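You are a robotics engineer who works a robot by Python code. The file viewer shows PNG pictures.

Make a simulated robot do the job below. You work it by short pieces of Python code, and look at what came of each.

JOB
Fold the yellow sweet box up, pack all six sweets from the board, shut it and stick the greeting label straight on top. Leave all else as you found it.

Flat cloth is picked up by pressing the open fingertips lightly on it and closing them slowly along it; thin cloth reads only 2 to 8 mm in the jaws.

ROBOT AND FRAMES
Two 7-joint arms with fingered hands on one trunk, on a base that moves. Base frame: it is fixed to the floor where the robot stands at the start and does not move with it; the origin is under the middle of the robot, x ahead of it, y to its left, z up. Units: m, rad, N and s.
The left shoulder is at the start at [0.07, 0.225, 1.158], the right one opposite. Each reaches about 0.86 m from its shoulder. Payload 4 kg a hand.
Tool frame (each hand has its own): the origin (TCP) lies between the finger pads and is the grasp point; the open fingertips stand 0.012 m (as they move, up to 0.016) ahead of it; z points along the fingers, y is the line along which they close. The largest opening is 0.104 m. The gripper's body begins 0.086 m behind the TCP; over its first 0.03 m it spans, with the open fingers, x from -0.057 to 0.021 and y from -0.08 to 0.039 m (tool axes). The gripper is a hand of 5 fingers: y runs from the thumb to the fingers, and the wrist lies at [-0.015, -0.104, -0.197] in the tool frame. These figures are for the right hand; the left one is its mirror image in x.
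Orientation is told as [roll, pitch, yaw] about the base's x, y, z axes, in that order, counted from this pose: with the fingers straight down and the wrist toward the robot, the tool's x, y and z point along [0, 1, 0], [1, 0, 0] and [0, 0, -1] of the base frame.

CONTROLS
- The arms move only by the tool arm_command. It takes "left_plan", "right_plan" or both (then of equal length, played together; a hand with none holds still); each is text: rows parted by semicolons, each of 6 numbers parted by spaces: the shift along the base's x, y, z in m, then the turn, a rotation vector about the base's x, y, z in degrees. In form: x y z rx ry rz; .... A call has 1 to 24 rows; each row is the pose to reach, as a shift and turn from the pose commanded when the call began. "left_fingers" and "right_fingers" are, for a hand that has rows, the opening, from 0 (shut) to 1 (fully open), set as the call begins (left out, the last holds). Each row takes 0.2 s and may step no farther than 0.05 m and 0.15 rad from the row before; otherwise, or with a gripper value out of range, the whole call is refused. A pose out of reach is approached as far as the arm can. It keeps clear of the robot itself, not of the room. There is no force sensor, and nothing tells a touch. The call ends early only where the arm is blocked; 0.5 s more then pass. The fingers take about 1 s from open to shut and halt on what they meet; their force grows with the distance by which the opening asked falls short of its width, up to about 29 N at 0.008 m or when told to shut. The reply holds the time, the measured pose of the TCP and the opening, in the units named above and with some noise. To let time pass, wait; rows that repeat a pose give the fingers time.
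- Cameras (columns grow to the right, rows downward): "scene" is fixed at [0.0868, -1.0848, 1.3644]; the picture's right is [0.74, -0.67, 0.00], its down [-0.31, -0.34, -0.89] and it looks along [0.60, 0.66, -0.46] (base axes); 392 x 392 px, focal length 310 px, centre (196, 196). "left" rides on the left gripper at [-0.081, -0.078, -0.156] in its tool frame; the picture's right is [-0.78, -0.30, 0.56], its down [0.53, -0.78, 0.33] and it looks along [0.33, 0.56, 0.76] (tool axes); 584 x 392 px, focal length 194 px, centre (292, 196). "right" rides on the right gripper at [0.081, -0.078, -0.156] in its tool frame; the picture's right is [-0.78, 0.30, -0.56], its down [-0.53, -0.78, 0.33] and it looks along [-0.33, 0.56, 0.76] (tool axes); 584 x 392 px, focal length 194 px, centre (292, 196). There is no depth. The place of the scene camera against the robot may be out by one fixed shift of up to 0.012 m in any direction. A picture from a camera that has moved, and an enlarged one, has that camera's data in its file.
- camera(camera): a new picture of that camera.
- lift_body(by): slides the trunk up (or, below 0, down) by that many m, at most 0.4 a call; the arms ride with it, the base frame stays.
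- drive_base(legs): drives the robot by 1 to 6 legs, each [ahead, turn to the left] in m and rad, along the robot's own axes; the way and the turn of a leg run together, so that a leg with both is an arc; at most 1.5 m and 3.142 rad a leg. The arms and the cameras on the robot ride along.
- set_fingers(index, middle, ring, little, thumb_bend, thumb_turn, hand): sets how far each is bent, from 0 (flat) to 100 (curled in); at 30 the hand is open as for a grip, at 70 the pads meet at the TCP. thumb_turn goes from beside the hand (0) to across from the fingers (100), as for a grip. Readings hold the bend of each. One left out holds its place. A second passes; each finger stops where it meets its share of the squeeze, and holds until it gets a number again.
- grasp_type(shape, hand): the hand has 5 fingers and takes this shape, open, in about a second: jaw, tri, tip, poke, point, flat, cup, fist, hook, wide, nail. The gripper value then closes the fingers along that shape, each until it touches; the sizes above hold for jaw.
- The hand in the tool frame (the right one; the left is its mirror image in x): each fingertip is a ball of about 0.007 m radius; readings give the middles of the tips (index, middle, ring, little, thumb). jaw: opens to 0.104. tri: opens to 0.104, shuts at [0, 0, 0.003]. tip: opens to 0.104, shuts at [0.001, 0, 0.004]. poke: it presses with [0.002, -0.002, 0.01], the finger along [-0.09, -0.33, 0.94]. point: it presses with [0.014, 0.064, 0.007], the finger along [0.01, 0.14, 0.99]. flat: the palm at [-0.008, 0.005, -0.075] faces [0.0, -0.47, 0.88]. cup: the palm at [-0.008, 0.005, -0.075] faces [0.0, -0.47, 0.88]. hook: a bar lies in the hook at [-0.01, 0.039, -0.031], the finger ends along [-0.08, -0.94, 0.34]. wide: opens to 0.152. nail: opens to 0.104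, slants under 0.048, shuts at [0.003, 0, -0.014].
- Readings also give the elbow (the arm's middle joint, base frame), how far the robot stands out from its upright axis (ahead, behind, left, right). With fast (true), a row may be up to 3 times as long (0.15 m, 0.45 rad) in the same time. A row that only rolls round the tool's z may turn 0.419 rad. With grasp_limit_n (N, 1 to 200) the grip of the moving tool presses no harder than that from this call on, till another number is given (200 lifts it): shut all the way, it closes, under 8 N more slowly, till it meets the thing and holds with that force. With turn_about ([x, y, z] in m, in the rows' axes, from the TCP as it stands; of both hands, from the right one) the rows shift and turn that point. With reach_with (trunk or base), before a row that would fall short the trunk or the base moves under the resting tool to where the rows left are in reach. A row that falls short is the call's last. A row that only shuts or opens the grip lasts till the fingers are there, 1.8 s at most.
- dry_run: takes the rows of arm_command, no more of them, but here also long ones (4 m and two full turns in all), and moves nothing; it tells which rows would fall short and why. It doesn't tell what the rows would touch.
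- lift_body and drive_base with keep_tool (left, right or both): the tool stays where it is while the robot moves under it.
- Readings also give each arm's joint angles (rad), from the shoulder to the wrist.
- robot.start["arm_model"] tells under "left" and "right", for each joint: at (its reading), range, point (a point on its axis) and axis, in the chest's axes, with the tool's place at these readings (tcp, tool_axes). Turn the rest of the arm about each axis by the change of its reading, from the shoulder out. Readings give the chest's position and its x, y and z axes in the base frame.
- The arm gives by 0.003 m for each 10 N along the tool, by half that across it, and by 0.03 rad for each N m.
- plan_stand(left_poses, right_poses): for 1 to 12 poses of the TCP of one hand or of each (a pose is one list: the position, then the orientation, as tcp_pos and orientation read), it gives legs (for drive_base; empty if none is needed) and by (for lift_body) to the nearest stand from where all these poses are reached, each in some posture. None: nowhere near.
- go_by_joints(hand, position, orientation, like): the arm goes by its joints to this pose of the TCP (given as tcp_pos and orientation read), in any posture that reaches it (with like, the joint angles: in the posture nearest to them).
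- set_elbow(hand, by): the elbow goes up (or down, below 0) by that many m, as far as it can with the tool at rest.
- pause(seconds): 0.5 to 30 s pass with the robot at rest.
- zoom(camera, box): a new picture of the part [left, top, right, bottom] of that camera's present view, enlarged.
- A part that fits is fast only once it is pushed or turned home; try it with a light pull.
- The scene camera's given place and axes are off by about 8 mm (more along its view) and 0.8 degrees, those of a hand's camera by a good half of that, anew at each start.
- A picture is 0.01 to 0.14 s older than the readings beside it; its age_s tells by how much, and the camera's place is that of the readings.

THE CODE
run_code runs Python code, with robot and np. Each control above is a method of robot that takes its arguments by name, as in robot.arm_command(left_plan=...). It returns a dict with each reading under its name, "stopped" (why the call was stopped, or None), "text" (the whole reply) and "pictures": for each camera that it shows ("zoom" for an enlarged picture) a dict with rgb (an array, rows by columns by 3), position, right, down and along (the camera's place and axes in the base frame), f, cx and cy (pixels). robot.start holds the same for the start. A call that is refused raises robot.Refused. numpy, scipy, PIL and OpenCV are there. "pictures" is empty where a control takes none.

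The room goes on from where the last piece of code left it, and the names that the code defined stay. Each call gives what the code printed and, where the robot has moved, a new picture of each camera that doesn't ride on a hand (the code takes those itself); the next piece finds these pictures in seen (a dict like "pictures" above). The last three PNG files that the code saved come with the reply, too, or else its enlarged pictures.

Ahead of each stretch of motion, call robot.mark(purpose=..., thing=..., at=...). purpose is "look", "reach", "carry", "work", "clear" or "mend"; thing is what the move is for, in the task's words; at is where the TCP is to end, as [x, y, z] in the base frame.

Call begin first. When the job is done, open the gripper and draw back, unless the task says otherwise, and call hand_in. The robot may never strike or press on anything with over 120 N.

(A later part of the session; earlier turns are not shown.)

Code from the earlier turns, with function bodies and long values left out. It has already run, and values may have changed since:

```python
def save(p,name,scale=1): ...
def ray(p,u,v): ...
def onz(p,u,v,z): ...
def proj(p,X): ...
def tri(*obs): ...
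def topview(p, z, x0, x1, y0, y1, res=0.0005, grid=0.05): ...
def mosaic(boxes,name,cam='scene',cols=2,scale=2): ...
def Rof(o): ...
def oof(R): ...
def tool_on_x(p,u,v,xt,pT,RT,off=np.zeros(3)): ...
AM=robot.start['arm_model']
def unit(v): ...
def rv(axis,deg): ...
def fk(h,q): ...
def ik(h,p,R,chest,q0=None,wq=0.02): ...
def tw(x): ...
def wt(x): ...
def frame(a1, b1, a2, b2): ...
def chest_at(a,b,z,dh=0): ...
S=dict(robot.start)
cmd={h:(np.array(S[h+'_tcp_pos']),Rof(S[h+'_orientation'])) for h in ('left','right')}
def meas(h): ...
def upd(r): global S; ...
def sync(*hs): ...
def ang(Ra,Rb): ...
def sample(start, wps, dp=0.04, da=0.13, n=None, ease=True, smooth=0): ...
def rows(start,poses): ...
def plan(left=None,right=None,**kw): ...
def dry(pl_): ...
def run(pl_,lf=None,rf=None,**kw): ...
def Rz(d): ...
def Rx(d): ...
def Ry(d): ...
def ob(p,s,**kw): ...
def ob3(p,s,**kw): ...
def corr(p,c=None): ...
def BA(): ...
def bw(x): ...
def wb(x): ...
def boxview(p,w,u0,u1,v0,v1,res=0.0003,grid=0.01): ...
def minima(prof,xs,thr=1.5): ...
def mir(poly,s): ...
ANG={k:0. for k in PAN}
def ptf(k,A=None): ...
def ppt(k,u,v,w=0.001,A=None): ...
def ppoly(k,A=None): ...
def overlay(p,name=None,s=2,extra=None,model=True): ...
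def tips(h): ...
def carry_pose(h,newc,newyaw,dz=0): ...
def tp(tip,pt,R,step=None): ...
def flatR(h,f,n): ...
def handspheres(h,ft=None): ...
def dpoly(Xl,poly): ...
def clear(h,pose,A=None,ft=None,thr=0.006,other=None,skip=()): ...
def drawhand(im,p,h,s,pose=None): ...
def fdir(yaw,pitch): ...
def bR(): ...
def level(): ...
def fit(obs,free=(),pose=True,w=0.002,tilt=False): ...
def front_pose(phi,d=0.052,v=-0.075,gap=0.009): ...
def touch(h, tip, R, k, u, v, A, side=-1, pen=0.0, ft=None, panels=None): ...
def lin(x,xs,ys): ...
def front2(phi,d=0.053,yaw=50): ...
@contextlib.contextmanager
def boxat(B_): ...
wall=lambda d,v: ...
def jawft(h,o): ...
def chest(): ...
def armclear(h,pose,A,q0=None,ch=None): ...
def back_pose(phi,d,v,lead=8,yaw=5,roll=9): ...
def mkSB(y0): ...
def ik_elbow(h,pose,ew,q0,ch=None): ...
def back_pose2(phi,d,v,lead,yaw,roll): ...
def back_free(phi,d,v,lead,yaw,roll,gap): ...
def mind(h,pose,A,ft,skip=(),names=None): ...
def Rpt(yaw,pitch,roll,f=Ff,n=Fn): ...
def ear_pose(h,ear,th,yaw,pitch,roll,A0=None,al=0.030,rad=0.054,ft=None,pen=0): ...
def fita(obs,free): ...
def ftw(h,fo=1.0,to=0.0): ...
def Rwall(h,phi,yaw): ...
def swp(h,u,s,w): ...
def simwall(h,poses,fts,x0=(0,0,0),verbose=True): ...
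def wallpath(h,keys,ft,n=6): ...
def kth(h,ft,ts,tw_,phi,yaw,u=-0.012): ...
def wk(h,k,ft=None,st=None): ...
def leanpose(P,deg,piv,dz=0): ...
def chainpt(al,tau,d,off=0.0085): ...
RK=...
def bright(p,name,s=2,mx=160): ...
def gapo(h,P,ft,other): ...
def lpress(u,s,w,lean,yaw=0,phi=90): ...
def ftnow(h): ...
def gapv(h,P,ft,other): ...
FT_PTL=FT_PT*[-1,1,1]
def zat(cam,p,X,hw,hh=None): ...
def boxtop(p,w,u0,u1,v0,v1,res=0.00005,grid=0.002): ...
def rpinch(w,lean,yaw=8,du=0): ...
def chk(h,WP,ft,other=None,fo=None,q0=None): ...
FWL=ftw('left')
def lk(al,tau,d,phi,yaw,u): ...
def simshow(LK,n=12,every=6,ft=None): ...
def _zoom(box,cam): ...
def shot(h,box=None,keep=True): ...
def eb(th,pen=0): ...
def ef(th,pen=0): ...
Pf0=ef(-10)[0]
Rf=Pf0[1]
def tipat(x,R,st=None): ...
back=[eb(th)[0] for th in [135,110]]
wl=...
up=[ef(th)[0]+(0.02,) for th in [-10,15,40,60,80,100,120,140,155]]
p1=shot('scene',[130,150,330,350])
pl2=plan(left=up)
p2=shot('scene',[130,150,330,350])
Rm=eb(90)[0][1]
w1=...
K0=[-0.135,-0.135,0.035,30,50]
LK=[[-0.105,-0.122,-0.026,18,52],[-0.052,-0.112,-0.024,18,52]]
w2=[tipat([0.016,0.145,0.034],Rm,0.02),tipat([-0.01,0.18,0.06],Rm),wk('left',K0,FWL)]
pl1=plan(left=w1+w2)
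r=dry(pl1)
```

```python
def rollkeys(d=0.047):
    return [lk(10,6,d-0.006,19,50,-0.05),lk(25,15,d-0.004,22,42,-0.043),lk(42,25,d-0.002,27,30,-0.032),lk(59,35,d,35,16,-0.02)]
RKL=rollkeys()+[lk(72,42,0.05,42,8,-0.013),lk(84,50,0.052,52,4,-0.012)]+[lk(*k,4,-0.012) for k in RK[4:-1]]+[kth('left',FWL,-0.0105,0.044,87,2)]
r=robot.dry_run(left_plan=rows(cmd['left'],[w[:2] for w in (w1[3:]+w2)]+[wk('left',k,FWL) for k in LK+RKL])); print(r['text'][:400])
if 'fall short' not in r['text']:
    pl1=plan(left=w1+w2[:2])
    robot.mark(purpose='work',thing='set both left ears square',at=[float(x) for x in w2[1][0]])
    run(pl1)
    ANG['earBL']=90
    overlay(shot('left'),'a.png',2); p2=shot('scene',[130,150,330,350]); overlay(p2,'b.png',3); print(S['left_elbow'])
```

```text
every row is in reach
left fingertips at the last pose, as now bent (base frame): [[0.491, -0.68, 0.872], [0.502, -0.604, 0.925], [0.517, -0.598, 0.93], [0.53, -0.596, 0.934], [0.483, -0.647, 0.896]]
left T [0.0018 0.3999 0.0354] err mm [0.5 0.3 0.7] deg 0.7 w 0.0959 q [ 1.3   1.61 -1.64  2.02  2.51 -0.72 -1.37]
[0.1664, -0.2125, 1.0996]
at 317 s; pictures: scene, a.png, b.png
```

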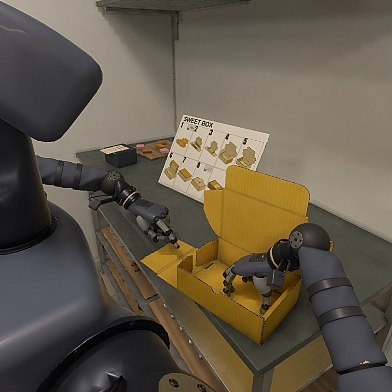

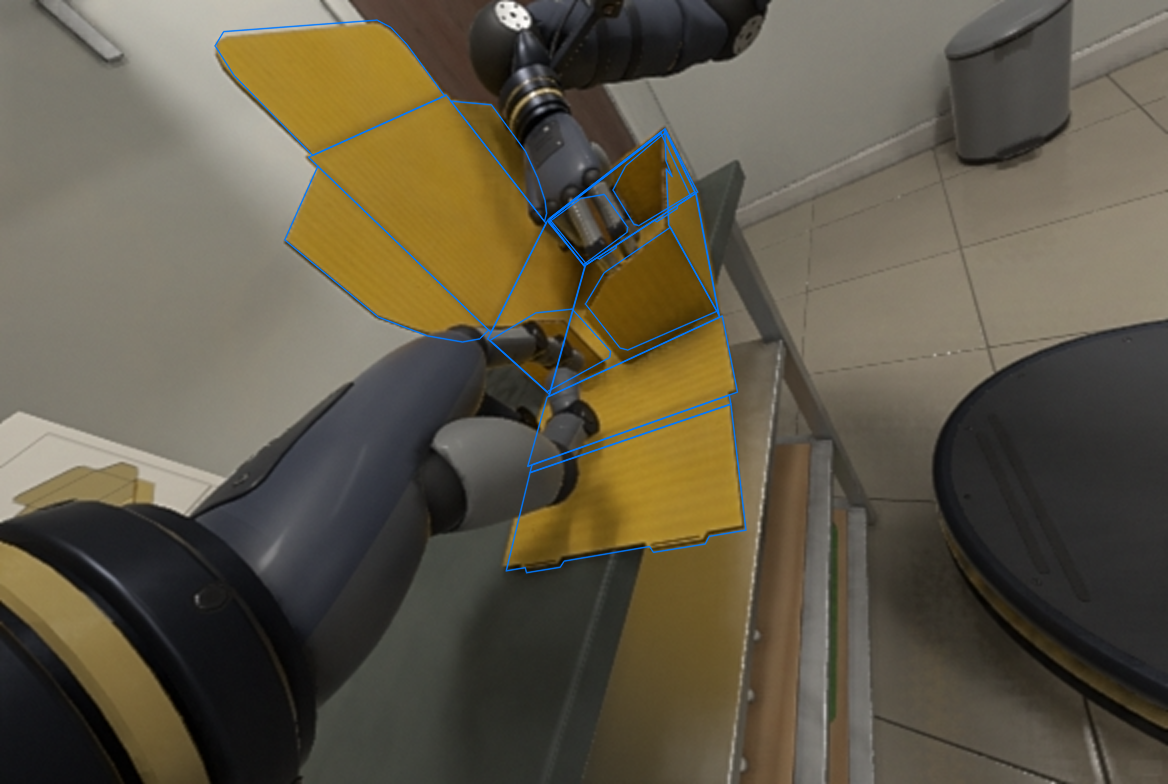

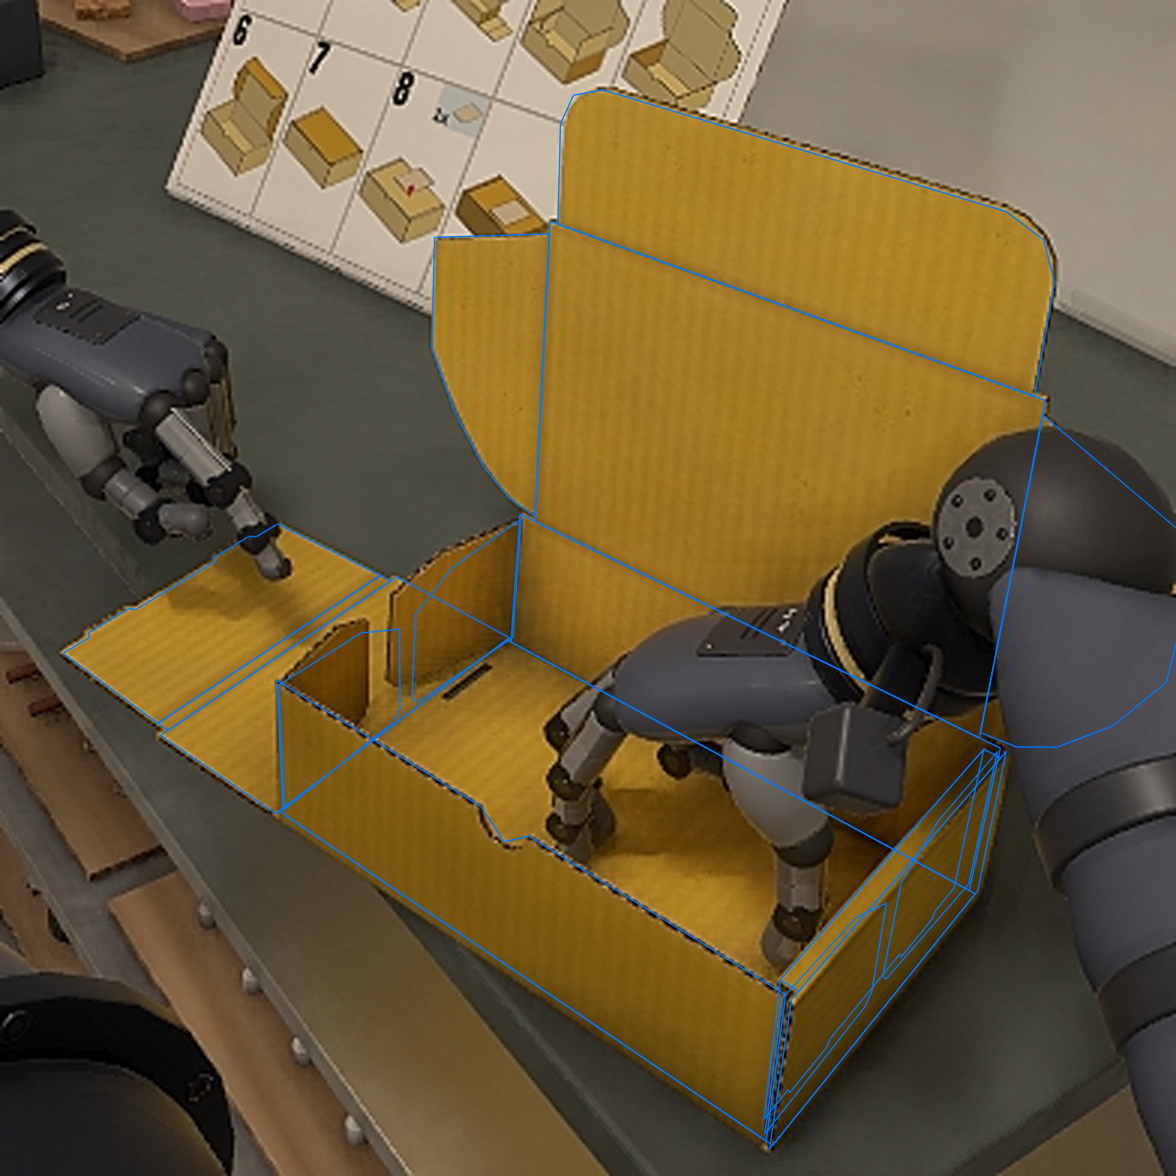

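```python
fita([(p2,3,{'earBLi':(388,681),'earBL':(390,596),'earBLc':(440,553),'earFL':(367,621)})],['earBL','earFL'])
PK0=wk('left',K0,FWL)
pl1=plan(left=[PK0])
bad=[clear('left',P,ANG,FT_PTL,thr=0.005) for P in pl1['left']]; print(bad)
r=dry(pl1)
if 'fall short' not in r['text'] and not any(bad):
    robot.mark(purpose='reach',thing='left side wall of the sweet box',at=[float(x) for x in PK0[0]])
    run(pl1)
    upd(robot.set_fingers(index=30,middle=30,ring=30,little=30,thumb_bend=70,thumb_turn=100,hand='left'))
    print(S['left_bend'],S['left_fingertips'],S['left_elbow'])
    overlay(shot('left'),'a.png',2); overlay(shot('scene'),'b.png',3)
```

```text
{'earBL': 77.5, 'earFL': 77.2} [('earBLi', 0.3), ('earBL', 0.7), ('earBLc', 2.5), ('earFL', 2.7)]
['', '', '', '', '', '', '', '', '']
dry(9 rows): left hand would fall short: row 7, 8, 9 (row 7: joint 2, 3 at its end (1 is at the shoulder); short by 0.017 m and 0.087 rad; another posture of the arm reaches the last pose; with reach_with the robot looks for a place from which the rows are in reach)
left fingertips at the last pose, as now bent (base frame): [[0.343, -0.517, 0.859], [0.285, -0.451, 0.828], [0.288, -0.435, 0.828], [0.292, -0.422, 0.83], [0.309, -0.498, 0.845]]
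at 317 s; pictures: scene
```

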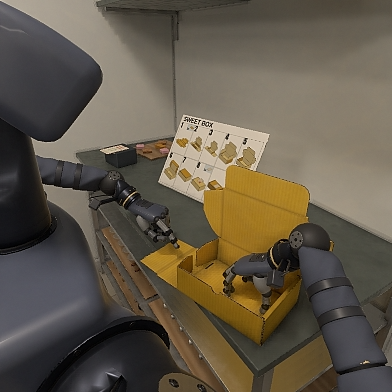

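```python
def sols(h,P,n=40,seed=0):
    rg=np.array(AM[h]['range']); rs=np.random.RandomState(seed); out=[]
    for i in range(n):
        q,e,ea,pts=ik(h,*P[:2],chest(),rg[:,0]+rs.rand(7)*(rg[:,1]-rg[:,0]),wq=0.002)
        if e<0.002 and ea<1: out.append((round(pts[3][2],3),np.round(q,2),round(min((q-rg[:,0]).min(),(rg[:,1]-q).min()),2)))
    return sorted(out,key=lambda o:o[0])
for yaw,phi in [(20,18),(10,25),(20,30)]:
    P=wk('left',[-0.054,-0.117,-0.024,phi,yaw],FWL); print(yaw,phi,clear('left',P,ANG,FWL,thr=0.02))
    for o in [o for o in sols('left',P) if o[1][5]<0][::2]: print('   ',o)
for yaw,phi in [(20,18),(10,25),(20,30)]:
    wp=[wk('left',[-0.06,-0.17,0.06,45,yaw],FWL),wk('left',[-0.078,-0.18,0.02,30,yaw],FWL),wk('left',[-0.075,-0.177,-0.026,phi,yaw],FWL),wk('left',[-0.054,-0.117,-0.024,phi,yaw],FWL)]
    r=dry(plan(left=wp))
```

```text
20 18 mid-inL 0, lit-TABLE 15
    (np.float64(0.772), array([-0.09,  0.05,  0.85,  1.43,  1.96, -1.97, -1.61]), np.float64(0.04))
    (np.float64(0.772), array([-0.08,  0.03,  0.87,  1.43,  1.94, -1.99, -1.6 ]), np.float64(0.02))
    (np.float64(0.772), array([-0.08,  0.03,  0.87,  1.43,  1.94, -1.99, -1.6 ]), np.float64(0.02))
    (np.float64(0.783), array([-0.22,  0.19,  0.63,  1.43,  2.16, -1.79, -1.71]), np.float64(0.22))
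    (np.float64(0.951), array([-0.13,  1.14, -0.8 ,  1.43, -2.84, -1.41, -2.67]), np.float64(0.02))
    (np.float64(0.951), array([-0.13,  1.14, -0.8 ,  1.43, -2.84, -1.41, -2.67]), np.float64(0.02))
    (np.float64(0.992), array([ 0.63,  1.22, -1.86,  1.43, -2.48, -1.56, -2.95]), np.float64(0.06))
10 25 mid-inL -4, lit-TABLE 9
    (np.float64(0.78), array([-0.09,  0.2 ,  0.71,  1.41,  1.97, -1.99, -1.58]), np.float64(0.02))
    (np.float64(0.78), array([-0.09,  0.2 ,  0.71,  1.41,  1.97, -1.99, -1.58]), np.float64(0.02))
    (np.float64(0.796), array([-0.19,  0.34,  0.52,  1.41,  2.15, -1.82, -1.67]), np.float64(0.18))
    (np.float64(0.99), array([ 0.31,  1.26, -1.29,  1.41, -2.84, -1.44, -2.63]), np.float64(0.02))
    (np.float64(1.012), array([ 0.8 ,  1.26, -1.93,  1.41, -2.65, -1.5 , -2.78]), np.float64(0.21))
20 30 mid-inL -8, lit-TABLE 14
    (np.float64(0.772), array([-0.08,  0.03,  0.92,  1.61,  1.79, -1.99, -1.51]), np.float64(0.02))
    (np.float64(0.779), array([-0.2 ,  0.13,  0.77,  1.61,  1.93, -1.83, -1.56]), np.float64(0.18))
    (np.float64(0.801), array([-0.34,  0.3 ,  0.58,  1.61,  2.12, -1.63, -1.66]), np.float64(0.38))
    (np.float64(1.003), array([-0.26,  1.31, -0.69,  1.6 , -2.84, -1.21, -2.67]), np.float64(0.02))
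    (np.float64(1.005), array([-0.22,  1.32, -0.74,  1.6 , -2.82, -1.21, -2.68]), np.float64(0.04))
    (np.float64(1.045), array([ 1.05,  1.34, -2.28,  1.61, -2.47, -1.36, -2.96]), np.float64(0.04))
dry(10 rows): left hand would fall short: row 7, 8, 9, 10 (row 7: joint 2, 3 at its end (1 is at the shoulder); short by 0.031 m and 0.122 rad; another posture of the arm reaches the last pose; with reach_with the robot looks for a place from which the rows are in reach)
left fingertips at the last pose, as now bent (base frame): [[0.417, -0.515, 0.799], [0.404, -0.436, 0.752], [0.414, -0.424, 0.75], [0.424, -0.415, 0.751], [0.399, -0.484, 0.778]]
dry(10 rows): left hand would fall short: row 5, 6, 7, 8, 9, 10 (row 5: joint 3, 5 at its end (1 is at the shoulder); short by 0.017 m and 0.087 rad; another posture of the arm reaches the last pose; with reach_with the robot looks for a place from which the rows are in reach)
left fingertips at the last pose, as now bent (base frame): [[0.416, -0.511, 0.8], [0.415, -0.426, 0.761], [0.428, -0.416, 0.761], [0.439, -0.409, 0.762], [0.403, -0.476, 0.783]]
dry(10 rows): left hand would fall short: row 7, 8, 9, 10 (row 7: joint 2, 3 at its end (1 is at the shoulder); short by 0.02 m and 0.035 rad; another posture of the arm reaches the last pose; with reach_with the robot looks for a place from which the rows are in reach)
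left fingertips at the last pose, as now bent (base frame): [[0.418, -0.515, 0.8], [0.4, -0.429, 0.769], [0.411, -0.417, 0.769], [0.421, -0.408, 0.771], [0.398, -0.482, 0.786]]
at 317 s; pictures: scene
```

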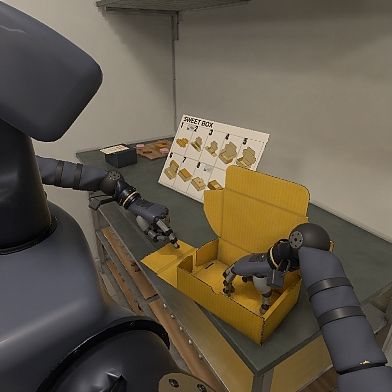

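```python
for o in [o for o in sols('left',cmd['left'],60) if o[1][5]<0][::3]: print('   ',o)
robot.mark(purpose='reach',thing='left side wall of the sweet box',at=[float(x) for x in wk('left',[-0.054,-0.117,-0.024,18,30],FWL)[0]])
r=upd(robot.set_elbow(hand='left',by=-0.17)); print(S['left_elbow'],S['left_joint angles'],S['left_tcp_pos'],cmd['left'][0])
for yaw,phi in [(20,18),(35,18),(52,18)]:
    wp=[wk('left',[-0.06,-0.17,0.06,45,yaw],FWL),wk('left',[-0.088,-0.17,0.02,30,yaw],FWL),wk('left',[-0.085,-0.167,-0.026,phi,yaw],FWL),wk('left',[-0.054,-0.117,-0.024,phi,yaw],FWL)]
    r=dry(plan(left=wp))
```

```text
(np.float64(0.8), array([ 0.17,  0.33,  0.56,  2.02,  1.44, -1.99, -0.86]), np.float64(0.02))
    (np.float64(0.877), array([-0.09,  0.81,  0.33,  2.02,  1.77, -1.43, -0.88]), np.float64(0.49))
    (np.float64(0.95), array([-0.23,  1.08,  0.24,  2.02,  1.96, -1.14, -0.97]), np.float64(0.49))
    (np.float64(1.084), array([-0.93,  1.51,  0.62,  2.02,  2.44, -0.76, -1.31]), np.float64(0.22))
    (np.float64(1.173), array([ 1.82, -0.15,  2.15,  2.02, -1.44, -1.99, -2.96]), np.float64(0.02))
    (np.float64(1.224), array([-0.45,  2.04, -0.24,  2.02, -2.84, -0.64, -2.17]), np.float64(0.02))
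    (np.float64(1.224), array([-0.45,  2.04, -0.24,  2.02, -2.84, -0.64, -2.17]), np.float64(0.02))
    (np.float64(1.28), array([-0.61,  2.37, -0.34,  2.02, -2.3 , -0.84, -2.62]), np.float64(0.2))
[0.1662, -0.2143, 1.0967] [1.292, 1.611, -1.627, 2.025, 2.506, -0.723, -1.363] [0.4809, -0.4938, 0.855] [ 0.4806 -0.4951  0.855 ]
dry(10 rows): left hand would fall short: row 7, 8, 9, 10 (row 7: joint 2, 3 at its end (1 is at the shoulder); short by 0.03 m and 0.122 rad; another posture of the arm reaches the last pose; with reach_with the robot looks for a place from which the rows are in reach)
left fingertips at the last pose, as now bent (base frame): [[0.417, -0.515, 0.799], [0.404, -0.436, 0.752], [0.414, -0.424, 0.75], [0.424, -0.415, 0.751], [0.399, -0.484, 0.778]]
dry(11 rows): left hand would fall short: row 7, 8, 9, 10, 11 (row 7: joint 2, 3 at its end (1 is at the shoulder); short by 0.006 m and 0.017 rad; another posture of the arm reaches the last pose; with reach_with the robot looks for a place from which the rows are in reach)
left fingertips at the last pose, as now bent (base frame): [[0.42, -0.52, 0.799], [0.387, -0.448, 0.752], [0.394, -0.434, 0.75], [0.401, -0.422, 0.751], [0.395, -0.496, 0.778]]
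dry(13 rows): left hand would fall short: row 9, 10, 11, 12, 13 (row 9: joint 2, 3, 5 at its end (1 is at the shoulder); short by 0.024 m and 0.122 rad; another posture of the arm reaches the last pose; with reach_with the robot looks for a place from which the rows are in reach)
left fingertips at the last pose, as now bent (base frame): [[0.426, -0.525, 0.799], [0.372, -0.466, 0.752], [0.375, -0.45, 0.75], [0.379, -0.437, 0.751], [0.394, -0.51, 0.778]]
at 320 s; pictures: scene
```

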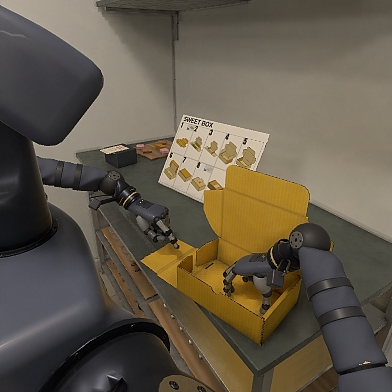

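```python
print(S['text'][:700])
def jpath(h,q0,q1,ft,A,n=12):
    cp,cR=chest()
    for t in np.linspace(0,1,n+1):
        q=np.array(q0)*(1-t)+np.array(q1)*t; a,b,pts=fk(h,q); P=(cp+cR@a,cR@b); E=cp+cR@pts[3]
        print(round(t,2),np.round(wb(P[0]+P[1]@ft[0]),3),'elbow',np.round(E,2),'wristT',np.round(wt(cp+cR@pts[5]),2),clear(h,P,A,ft,thr=0.03))
PK0=wk('left',[-0.10,-0.18,0.05,30,30],FWL)
ss=[o for o in sols('left',PK0,60) if o[1][5]<0]
for o in ss[::3]: print('   ',o)
q1,e,ea,pts=ik('left',*PK0,chest(),[-0.4,0.6,0.35,1.9,2.3,-1.3,-1.6],wq=0.01); print(np.round(q1,2),e,pts[3])
jpath('left',S['left_joint angles'],q1,FT_PTL,ANG)
```

```text
clock: 319.6
left_tcp_pos: [0.4809, -0.4938, 0.855]
left_orientation: [-0.036, -0.371, -1.188]
left_gripper_width: 0.0959
left_shape: point
left_bend: [29.0, 100.0, 100.0, 100.0, 99.0, 88.0]
left_fingertips: [[-0.0136, 0.0623, -0.0005], [0.0092, -0.0071, -0.0576], [0.0248, -0.0102, -0.063], [0.0365, -0.0099, -0.0671], [-0.0167, 0.031, -0.0273]]
left_joint angles: [1.292, 1.611, -1.627, 2.025, 2.506, -0.723, -1.363]
left_elbow: [0.1662, -0.2143, 1.0967]
left hand out of reach, approached as far as the arm can: row 1
right_tcp_pos: [0.518, -0.7701, 0.8342]
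right_orientation: [-0.006, -0.013, 1.772]
right_gripper_width: 0.0721
right_shape: fingers
right_bend: [42.0, 42.0, 97.0, 100.0, 45.0, 97.
    (np.float64(0.772), array([-0.16,  0.03,  1.18,  1.86,  1.98, -1.99, -1.24]), np.float64(0.02))
    (np.float64(0.773), array([-0.16,  0.03,  1.18,  1.86,  1.99, -1.98, -1.24]), np.float64(0.02))
    (np.float64(0.864), array([-0.71,  0.41,  0.75,  1.86,  2.43, -1.42, -1.66]), np.float64(0.43))
    (np.float64(1.119), array([ 0.74,  1.73, -1.96,  1.86, -2.51, -1.36, -2.95]), np.float64(0.05))
    (np.float64(1.123), array([ 0.48,  1.72, -1.74,  1.86, -2.48, -1.38, -2.98]), np.float64(0.02))
    (np.float64(1.137), array([-1.13,  1.99, -0.53,  1.86, -2.14, -1.74,  2.98]), np.float64(0.02))
    (np.float64(1.137), array([-1.13,  1.99, -0.53,  1.86, -2.14, -1.74,  2.98]), np.float64(0.02))
[-0.72  0.42  0.74  1.86  2.44 -1.41 -1.66] 2.1259454158007192e-06 [-0.0299 -0.3909  0.866 ]
0.0 [-0.009  0.181  0.06 ] elbow [ 0.17 -0.21  1.1 ] wristT [-0.07  0.56  0.18] 
0.08 [-0.021  0.146  0.066] elbow [ 0.2  -0.22  1.08] wristT [-0.04  0.53  0.18] ind-earFL 11, ind-earBL 25
0.17 [-0.034  0.114  0.075] elbow [ 0.22 -0.22  1.06] wristT [-0.02  0.51  0.18] ind-earFL 4
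0.25 [-0.047  0.086  0.087] elbow [ 0.24 -0.23  1.03] wristT [-0.    0.49  0.17] ind-front 25, thumb-earFL 17, lit1-earBL 27
0.33 [-0.058  0.066  0.101] elbow [ 0.25 -0.24  1.  ] wristT [0.01 0.47 0.16] ind-front 26, mid-earFL 25
0.42 [-0.065  0.057  0.115] elbow [ 0.24 -0.26  0.97] wristT [0.01 0.47 0.15] 
0.5 [-0.067  0.059  0.126] elbow [ 0.23 -0.27  0.93] wristT [0.   0.47 0.13] 
0.58 [-0.064  0.072  0.133] elbow [ 0.2  -0.29  0.9 ] wristT [-0.01  0.48  0.11] 
0.67 [-0.061  0.098  0.131] elbow [ 0.17 -0.3   0.87] wristT [-0.03  0.5   0.08] 
0.75 [-0.061  0.135  0.12 ] elbow [ 0.12 -0.32  0.85] wristT [-0.07  0.53  0.06] 
0.83 [-0.068  0.18   0.102] elbow [ 0.07 -0.34  0.85] wristT [-0.13  0.56  0.03] 
0.92 [-0.087  0.232  0.079] elbow [ 0.02 -0.37  0.85] wristT [-0.2   0.59  0.01] 
1.0 [-0.121  0.287  0.058] elbow [-0.03 -0.39  0.87] wristT [-0.28  0.61  0.01]
at 320 s; pictures: none, as the robot has not moved
```

```python
def isok(pl):
    n=len(next(iter(pl.values()))); idx=np.unique(np.round(np.linspace(0,n-1,min(n,24))).astype(int))
    r=robot.dry_run(**{h+'_plan':rows(cmd[h],[ps[i] for i in idx]) for h,ps in pl.items()}); t=r['text'].split('\n')[0]
    return ('fall short' not in r['text']),t[:160]
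for phi in [38,44,50]:
  for yaw in [10,25,40]:
    wp=[wk('left',[-0.055,-0.16,0.06,58,yaw],FWL),wk('left',[-0.07,-0.172,0.02,phi+4,yaw],FWL),wk('left',[-0.065,-0.16,-0.02,phi,yaw],FWL),wk('left',[-0.056,-0.126,-0.034,phi,yaw],FWL)]
    print(phi,yaw,isok(plan(left=wp)),clear('left',wp[-1],ANG,FWL,thr=0.015))
```

```text
38 10 (False, 'left hand would fall short: row 5, 6, 7, 8 (row 5: joint 3, 5 at its end (1 is at the shoulder); short by 0.009 m and 0.052 rad; another posture of the arm reac') mid-inL 1, lit-TABLE 12
38 25 (False, 'left hand would fall short: row 7, 8 (row 7: joint 2, 3 at its end (1 is at the shoulder); short by 0.033 m and 0.035 rad; another posture of the arm reaches th') mid-inL -1
38 40 (False, 'left hand would fall short: row 8, 9, 10 (row 8: joint 2, 3 at its end (1 is at the shoulder); short by 0.012 m and 0.017 rad; another posture of the arm reache') mid-inL -1
44 10 (False, 'left hand would fall short: row 6, 7, 8 (row 6: joint 3, 5 at its end (1 is at the shoulder); short by 0.035 m and 0.052 rad; another posture of the arm reaches') mid-inL -3, lit-TABLE 12
44 25 (False, 'left hand would fall short: row 7, 8 (row 7: joint 2, 3 at its end (1 is at the shoulder); short by 0.019 m and 0.017 rad; another posture of the arm reaches th') mid-inL -4
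44 40 (False, 'left hand would fall short: row 8, 9 (row 8: joint 2, 3 at its end (1 is at the shoulder); short by 0.027 m and 0.017 rad; another posture of the arm reaches th') mid-inL -4
50 10 (False, 'left hand would fall short: row 5, 6, 7 (row 5: joint 3, 5 at its end (1 is at the shoulder); short by 0.005 m and 0.017 rad; another posture of the arm reaches') mid-inL -7, lit-TABLE 11
50 25 (False, 'left hand would fall short: row 7 (row 7: joint 2, 3 at its end (1 is at the shoulder); short by 0.021 m and 0.0 rad; another posture of the arm reaches the las') mid-inL -7
50 40 (False, 'left hand would fall short: row 8, 9 (row 8: joint 2, 3 at its end (1 is at the shoulder); short by 0.011 m and 0.0 rad; another posture of the arm reaches the ') mid-inL -7
at 320 s; pictures: scene
```

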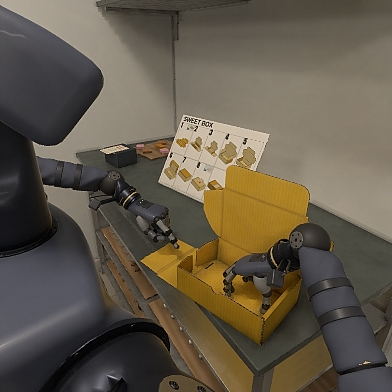

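```python
PI_=wk('left',[0.01,-0.135,0.085,55,-10],FWL)
pl1=plan(left=[PI_])
q=chk('left',[(P,ANG) for P in pl1['left']],FT_PTL)
print(isok(pl1)); print(clear('left',PI_,ANG,FWL,thr=0.03))
for o in [o for o in sols('left',PI_,80) if o[1][5]<0][::4]: print('   ',o)
```

```text
[-0.011  0.189  0.064] [ 1.3   1.59 -1.63  1.96  2.59 -0.82 -1.46] 0.0 (np.float64(0.196), 'inL') |  
[-0.012  0.206  0.073] [ 1.3   1.56 -1.63  1.83  2.7  -0.99 -1.62] 0.0 (np.float64(0.21), 'inL') |  
[-0.013  0.225  0.081] [ 1.29  1.51 -1.63  1.69  2.77 -1.16 -1.74] 0.0 (np.float64(0.221), 'inL') |  
[-0.014  0.245  0.088] [ 1.29  1.45 -1.62  1.55  2.82 -1.34 -1.84] 0.0 (np.float64(0.233), 'inL') |  
[-0.014  0.255  0.092] [ 1.28  1.41 -1.62  1.47  2.84 -1.43 -1.88] 0.0 (np.float64(0.238), 'inL') |  
(True, 'every row is in reach')

    (np.float64(0.872), array([ 0.28,  0.73,  0.29,  1.47,  2.  , -1.99, -1.27]), np.float64(0.02))
    (np.float64(0.872), array([ 0.28,  0.73,  0.29,  1.47,  2.  , -1.99, -1.27]), np.float64(0.02))
    (np.float64(0.894), array([ 0.25,  0.85,  0.18,  1.47,  2.11, -1.88, -1.33]), np.float64(0.13))
    (np.float64(1.191), array([-0.88,  2.11,  0.02,  1.47, -2.84, -1.43, -2.38]), np.float64(0.02))
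    (np.float64(1.215), array([ 2.03,  0.42,  2.55,  1.47, -2.13, -1.85, -2.91]), np.float64(0.02))
at 320 s; pictures: scene
```

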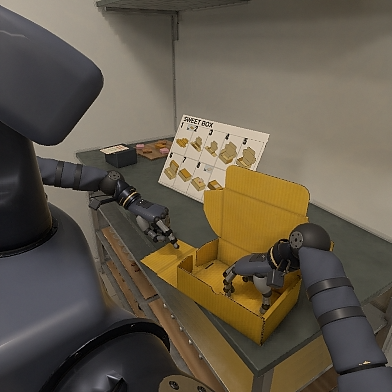

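```python
PI_=wk('left',[0.035,-0.10,0.08,55,-8],FWL)
pl1=plan(left=[PI_])
q=chk('left',[(P,ANG) for P in pl1['left']],FT_PTL); c=clear('left',PI_,ANG,FWL,thr=0.012); print(c)
if isok(pl1)[0] and not c:
    run(pl1)
    r=upd(robot.set_elbow(hand='left',by=-0.15)); print(S['left_elbow'],S['left_joint angles'],np.array(S['left_tcp_pos'])-cmd['left'][0])
    for yaw,phi in [(20,18),(30,22),(40,22)]:
        wp=[wk('left',[-0.04,-0.16,0.065,45,yaw],FWL),wk('left',[-0.085,-0.175,0.02,30,yaw],FWL),wk('left',[-0.08,-0.167,-0.026,phi,yaw],FWL),wk('left',[-0.054,-0.117,-0.026,phi,yaw],FWL)]
        print(yaw,phi,isok(plan(left=wp)))
```

```text
[-0.008  0.184  0.064] [ 1.29  1.58 -1.63  1.96  2.58 -0.8  -1.45] 0.0 (np.float64(0.193), 'inL') |  
[-0.003  0.193  0.071] [ 1.29  1.52 -1.62  1.83  2.69 -0.94 -1.6 ] 0.0 (np.float64(0.199), 'inL') |  
[0.002 0.203 0.077] [ 1.28  1.46 -1.61  1.7   2.77 -1.09 -1.71] 0.0 (np.float64(0.203), 'inL') |  
[0.008 0.213 0.084] [ 1.27  1.38 -1.6   1.56  2.82 -1.25 -1.8 ] 0.0 (np.float64(0.206), 'inL') |  
[0.011 0.219 0.087] [ 1.26  1.34 -1.59  1.48  2.84 -1.33 -1.84] 0.0 (np.float64(0.209), 'inL') |  

left T [0.0353 0.4396 0.0493] err mm [-0.8  0.9  0.6] deg 0.68 w 0.0959 q [ 1.26  1.35 -1.59  1.49  2.85 -1.32 -1.85]
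[0.2336, -0.2774, 0.9191] [0.295, 0.948, -0.059, 1.487, 2.21, -1.648, -1.393] [-0.0005  0.0014  0.0004]
20 18 (True, 'every row is in reach')
30 22 (True, 'every row is in reach')
40 22 (True, 'every row is in reach')
at 324 s; pictures: scene
```

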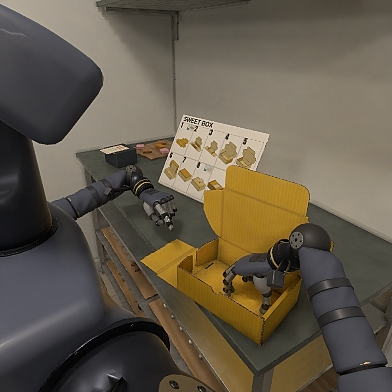

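```python
upd(robot.set_fingers(index=30,middle=30,ring=30,little=30,thumb_bend=70,thumb_turn=100,hand='left'))
yaw,phi=28,18
wp=[wk('left',[-0.04,-0.15,0.075,42,18],FWL),wk('left',[-0.088,-0.172,0.035,26,yaw],FWL),wk('left',[-0.088,-0.168,-0.018,phi,yaw],FWL),wk('left',[-0.075,-0.150,-0.026,phi,yaw],FWL),wk('left',[-0.055,-0.118,-0.026,phi,yaw],FWL)]
pl1=plan(left=wp)
cs=[clear('left',P,ANG,FWL,thr=0.012) for P in pl1['left']]
for P,c in zip(pl1['left'],cs): print(np.round(wb(P[0]+P[1]@FWL[1]),3),c)
print(isok(pl1)); print(S['left_bend'],ftnow('left')[1])
```

```text
[0.026 0.223 0.08 ] 
[0.009 0.235 0.079] 
[-0.009  0.247  0.077] 
[-0.028  0.26   0.076] 
[-0.046  0.271  0.07 ] 
[-0.064  0.279  0.055] 
[-0.082  0.287  0.04 ] 
[-0.088  0.288  0.012] 
[-0.085  0.282 -0.02 ] 
[-0.065  0.252 -0.026] mid-inL 10
[-0.055  0.236 -0.026] mid-inL 2
(True, 'every row is in reach')
[31.0, 78.0, 80.0, 82.0, 71.0, 100.0] [[-0.0062  0.0562  0.0027]
 [ 0.0102  0.0053 -0.0232]
 [ 0.026  -0.0002 -0.0283]
 [ 0.0378 -0.0017 -0.039 ]
 [ 0.0003 -0.0073  0.0022]]
at 325 s; pictures: scene
```

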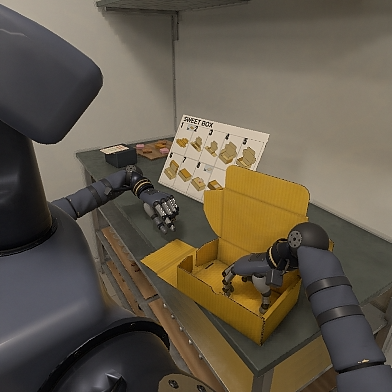

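```python
f=ftnow('left')[1]; print(f)
if f[1:4,1].min()>0.05:
    robot.mark(purpose='reach',thing='left side wall of the sweet box',at=[float(x) for x in wp[-1][0]])
    run(pl1); print(S['left_bend'],S['left_fingertips'],S['left_elbow'])
    overlay(shot('left'),'a.png',2); overlay(shot('scene',[110,150,310,350]),'b.png',3)
```

```text
[[-0.0062  0.0562  0.0027]
 [ 0.0102  0.0053 -0.0232]
 [ 0.026  -0.0002 -0.0283]
 [ 0.0378 -0.0017 -0.039 ]
 [ 0.0003 -0.0073  0.0022]]
at 325 s; pictures: scene
```

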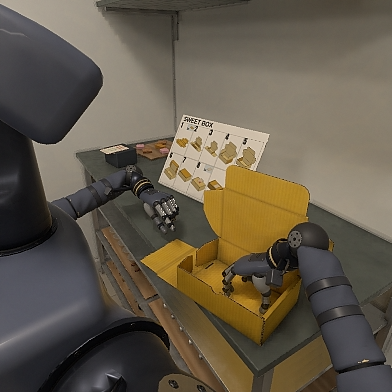

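```python
robot.mark(purpose='reach',thing='left side wall of the sweet box',at=[float(x) for x in wp[-1][0]])
run({'left':pl1['left'][:8]}); print(S['left_bend'],S['left_fingertips'],S['left_elbow'])
f=np.array(S['left_fingertips'])
if f[1:4,1].min()>0.05:
    run(plan(left=wp[2:],dp=0.03)); print(S['left_bend'],S['left_fingertips'],S['left_elbow'])
overlay(shot('left'),'a.png',2); overlay(shot('scene',[110,150,310,350]),'b.png',3)
```

```text
left T [-0.1076  0.4347 -0.0419] err mm [ 1.9  0.9 -0.4] deg 0.58 w 0.05 q [-0.56  0.36  0.63  1.65  2.44 -1.53 -1.77]
[31.0, 32.0, 39.0, 57.0, 71.0, 100.0] [[-0.0059, 0.0564, 0.0035], [0.0112, 0.0573, 0.0035], [0.0271, 0.0481, -0.0007], [0.0397, 0.0289, -0.0164], [0.0, -0.0078, 0.0031]] [0.0072, -0.4119, 0.8315]
at 327 s; pictures: scene, a.png, b.png
```

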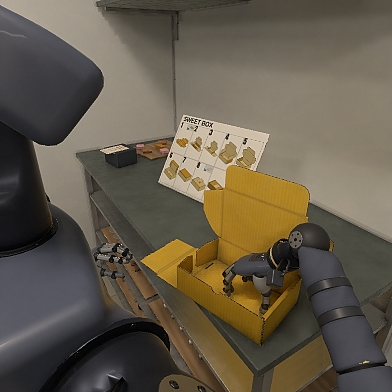

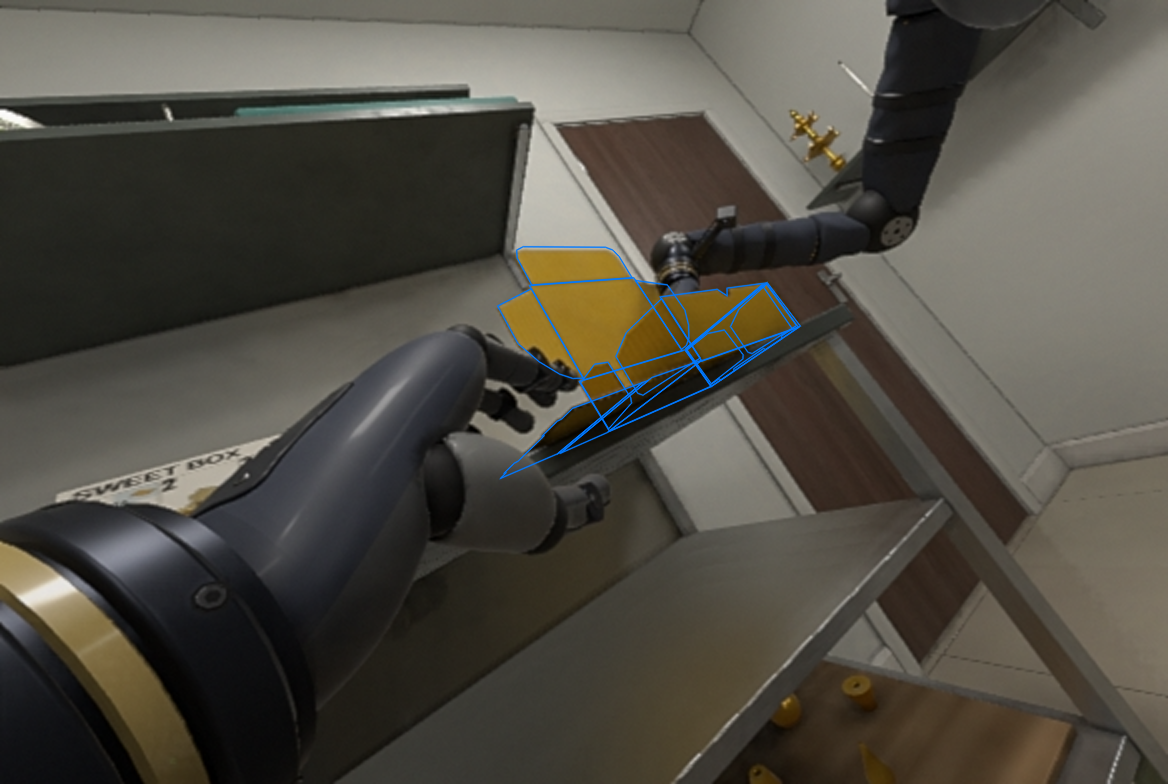

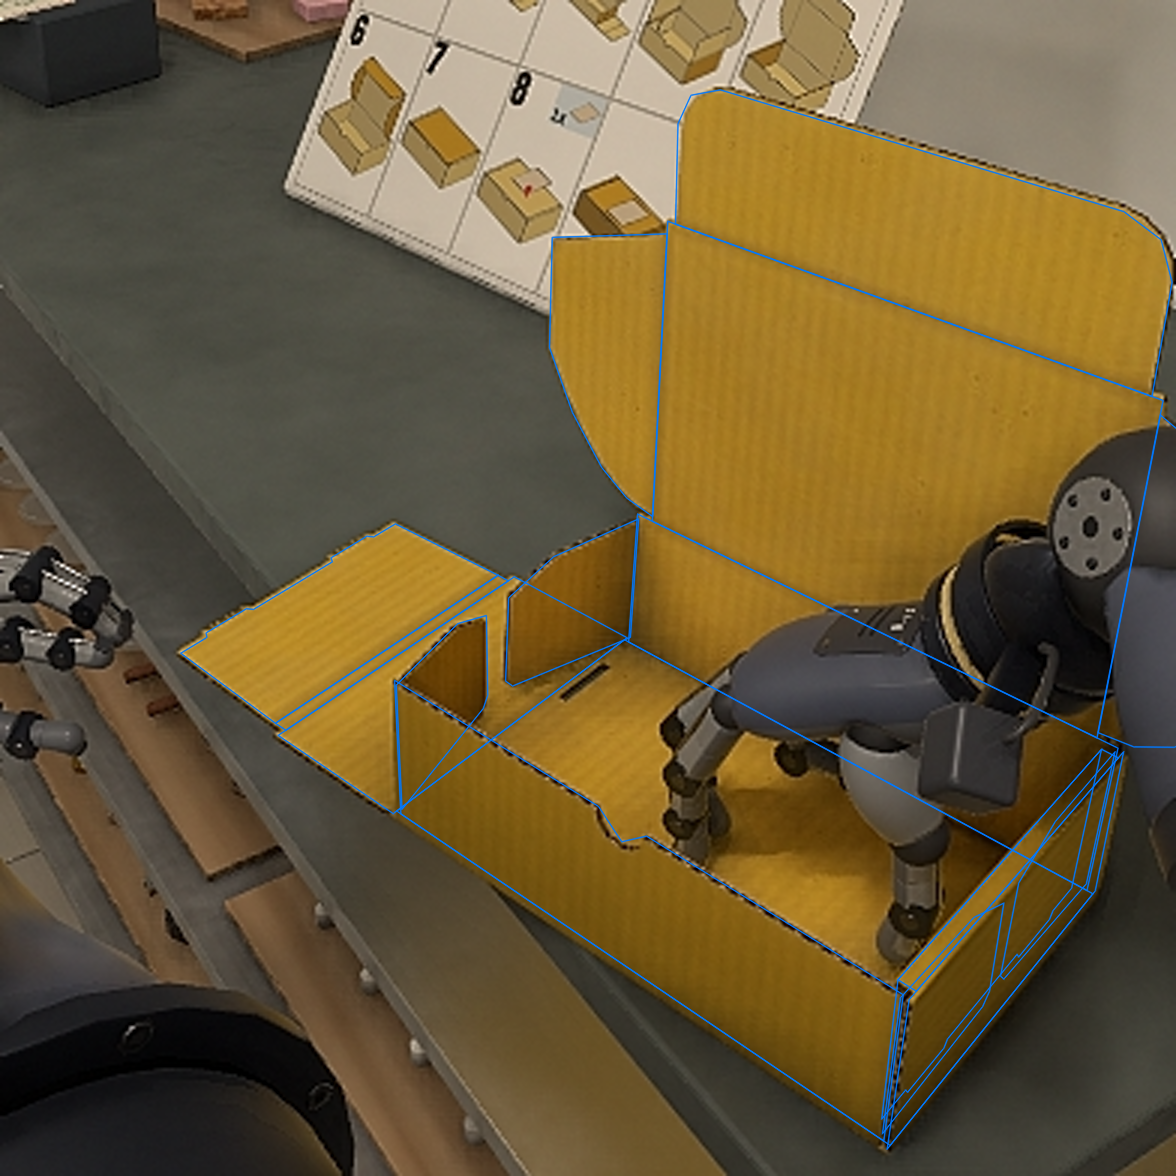

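```python
pa=plan(left=wp[2:],dp=0.03)
keys=[lk(10,6,0.041,20,26,-0.052),lk(25,15,0.043,23,22,-0.045),lk(42,25,0.045,28,16,-0.034),lk(50,30,0.046,31,13,-0.028)]
wl=[wk('left',k,FWL) for k in keys]
r=robot.dry_run(left_plan=rows(cmd['left'],pa['left']+wl+[wk('left',k,FWL) for k in RKL[3:]])); print(r['text'][:200])
cs=[clear('left',P,ANG,FWL,thr=0.008,skip=('inL','topL','outL')) for P in wallpath('left',[[-0.055,-0.118,-0.026,18,28]]+keys,FWL,3)]; print(cs)
if 'fall short' not in r['text'] and not any(cs):
    run(pa); print(S['left_bend'])
    pb=plan(left=wl,dp=0.02)
    robot.mark(purpose='work',thing='fold up the left side wall',at=[float(x) for x in wl[-1][0]])
    run(pb); print(S['left_bend'],S['left_elbow'])
    ANG.update(outL=50,topL=15,inL=15)
    pL=shot('left'); pS=shot('scene',[110,130,310,330]); pR=shot('right')
    overlay(pL,'a.png',2); overlay(pS,'b.png',3); overlay(pR,'c.png',2)
```

```text
every row is in reach
left fingertips at the last pose, as now bent (base frame): [[0.498, -0.672, 0.867], [0.515, -0.67, 0.867], [0.529, -0.658, 0.871], [0.539, -0.637, 0.885], [0.494, -0.607, 0.864]
['', '', '', '', '', '', '', '', '', '', '', '']
left T [-0.0606  0.3904 -0.0816] err mm [-0.4  0.4  0. ] deg 0.37 w 0.05 q [-0.4   0.28  0.48  1.52  2.37 -1.52 -1.88]
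[31.0, 30.0, 30.0, 36.0, 71.0, 100.0]
left T [-0.0233  0.3646  0.0562] err mm [-1.   1.8 -0. ] deg 0.68 w 0.0545 q [-0.34  0.59  0.43  1.94  2.3  -1.3  -1.39]
[28.0, 30.0, 30.0, 36.0, 71.0, 100.0] [0.0834, -0.3502, 0.8398]
at 332 s; pictures: scene, a.png, b.png, c.png
```

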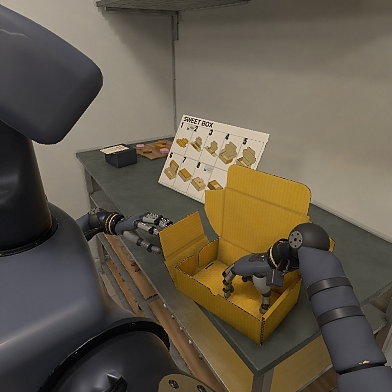

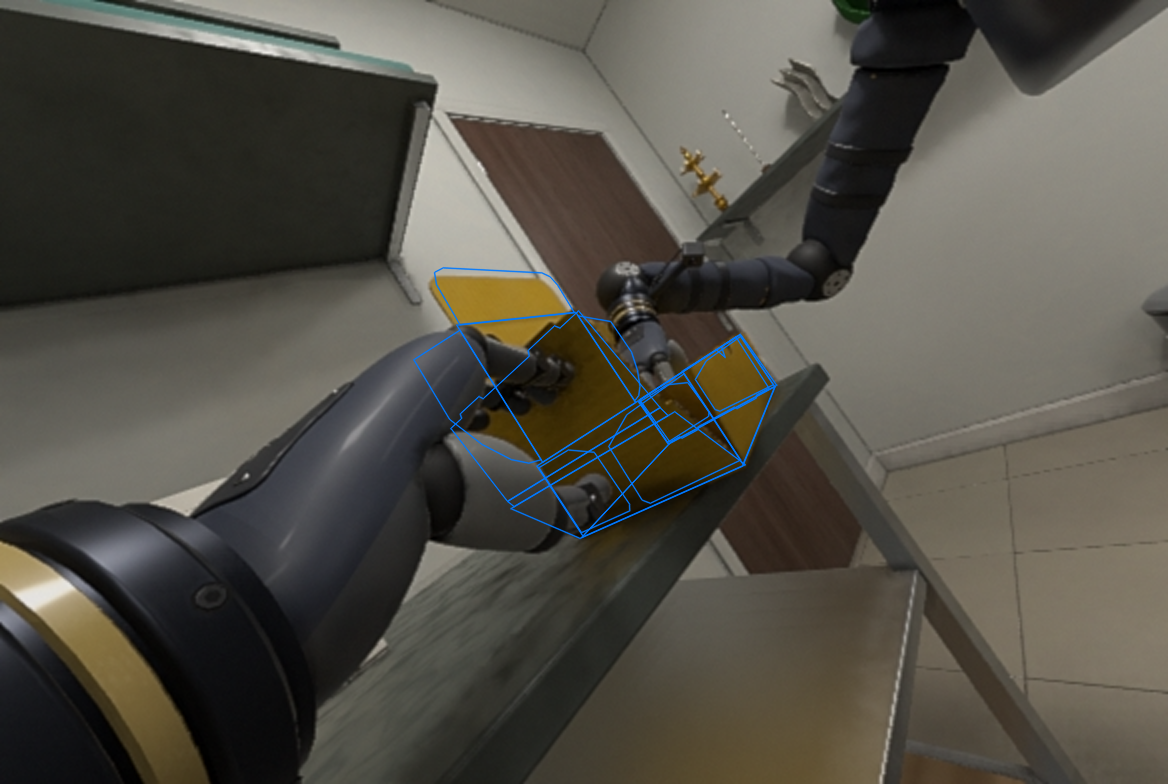

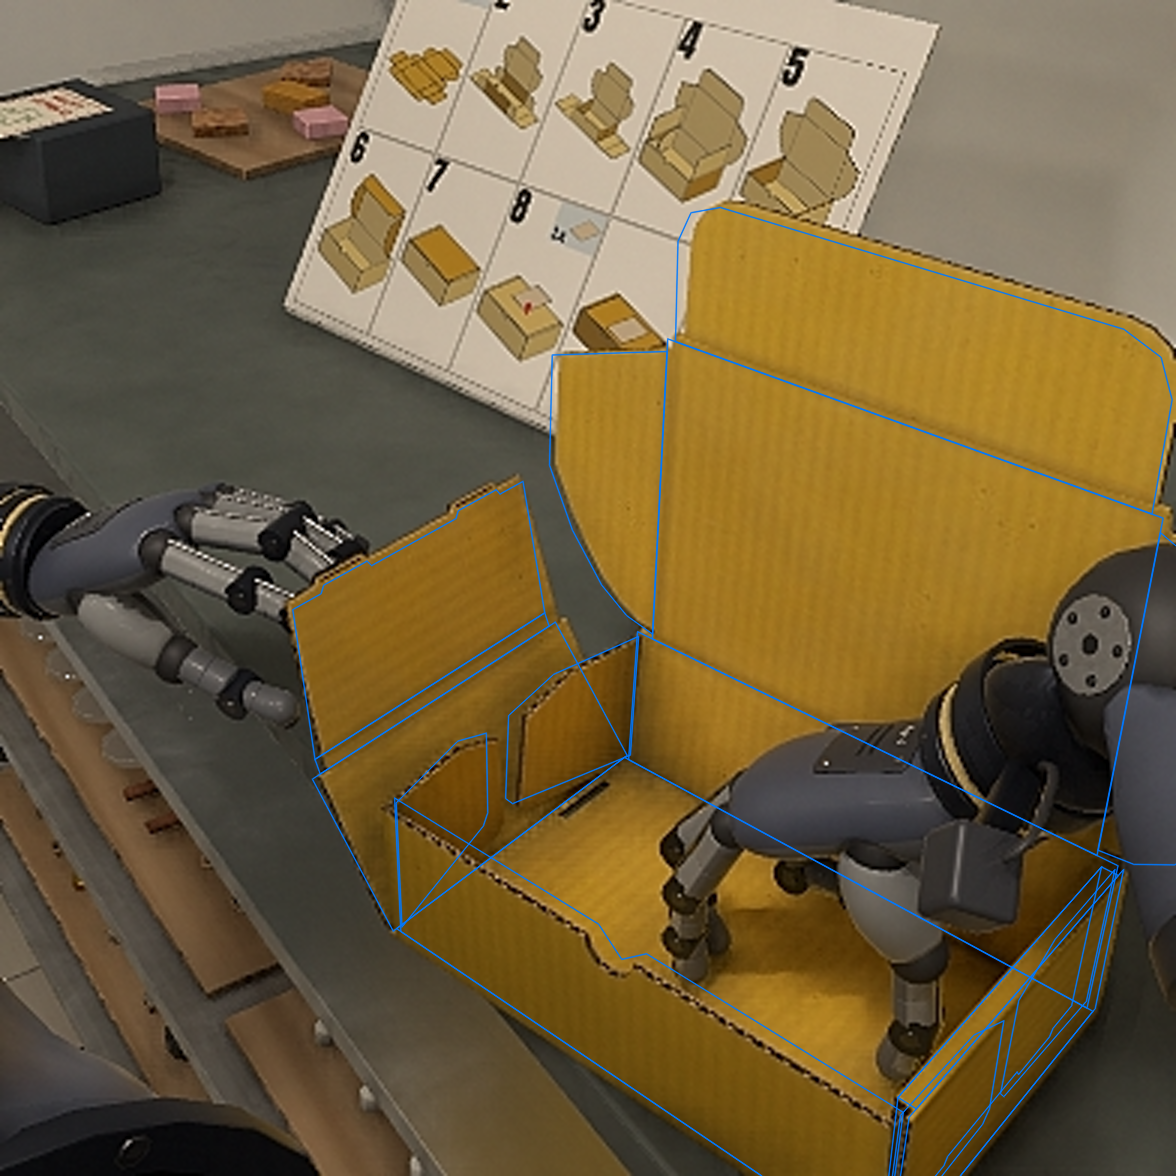

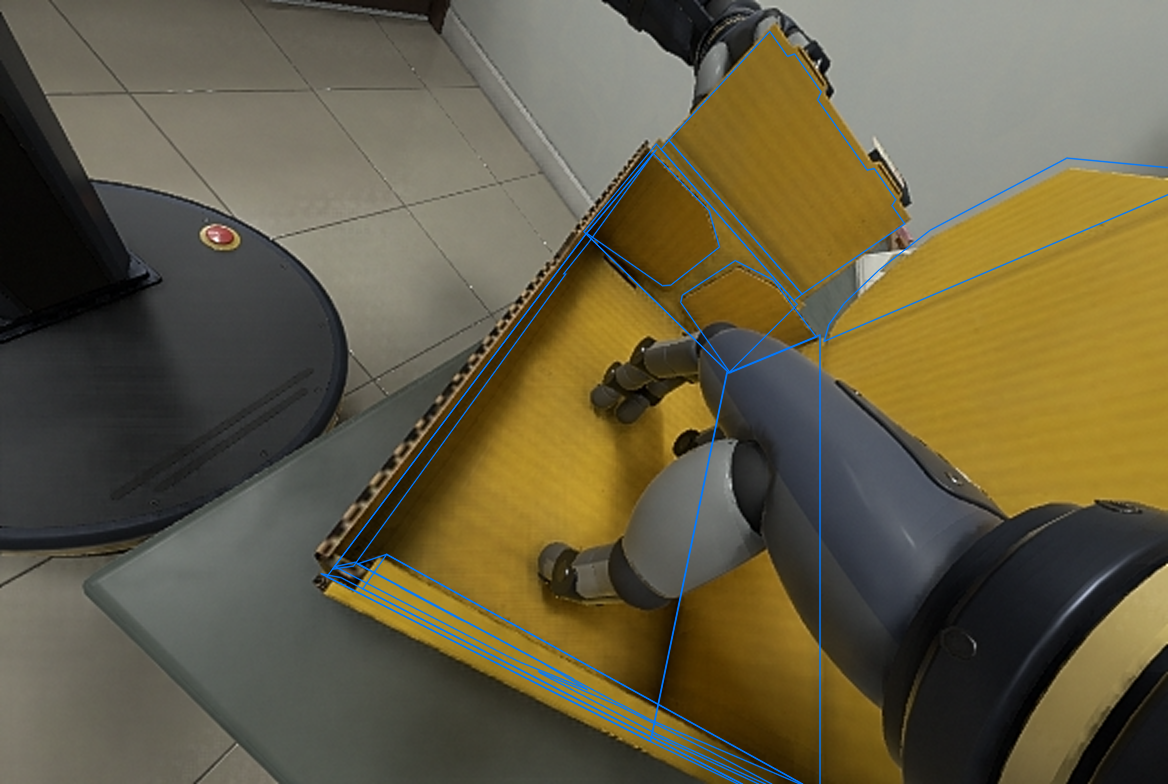

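```python
fita([(pS,3,{'inLf':(290,603),'inLb':(520,476),'outLf':(314,778),'outLb':(565,620),'frontL':(390,808),'earFL':(497,738),'earBL':(523,712),'earBLi':(518,800),'notch':(622,974),'lidLf':(678,335),'flapL':(558,355)}),(pR,2,{'inLf':(777,26),'inLb':(910,218),'frontL':(647,143)})],['outL','topL','inL','front','back','lid','earFL','earBL'])
fl=np.array(S['left_fingertips']); Rp,t=ptf('inL'); print(np.round((wb(tips('left'))-t)@Rp-[0,0.196,0],4))
z=zat('right',pR,bw([0,0.125,0.04]),60,45); bright(z,'a.png',2,mx=140)
```

```text
{'outL': 55.4, 'topL': 18.3, 'inL': 0.1, 'front': 84.8, 'back': 84.9, 'lid': 4.6, 'earFL': 84.7, 'earBL': 83.5} [('inLf', 0.2), ('inLb', 0.6), ('outLf', 2.6), ('outLb', 1.7), ('frontL', 2.4), ('earFL', 1.3), ('earBL', 0.6), ('earBLi', 0.6), ('notch', 4.2), ('lidLf', 1.5), ('flapL', 1.6), ('inLf', 1.5), ('inLb', 1.3), ('frontL', 1.0)]
[[-0.0436  0.0456 -0.0084]
 [-0.0281  0.0438 -0.0122]
 [-0.0133  0.0492 -0.0175]
 [-0.0009  0.057  -0.0374]
 [-0.0467 -0.0017 -0.0582]]
at 332 s; pictures: a.png
```

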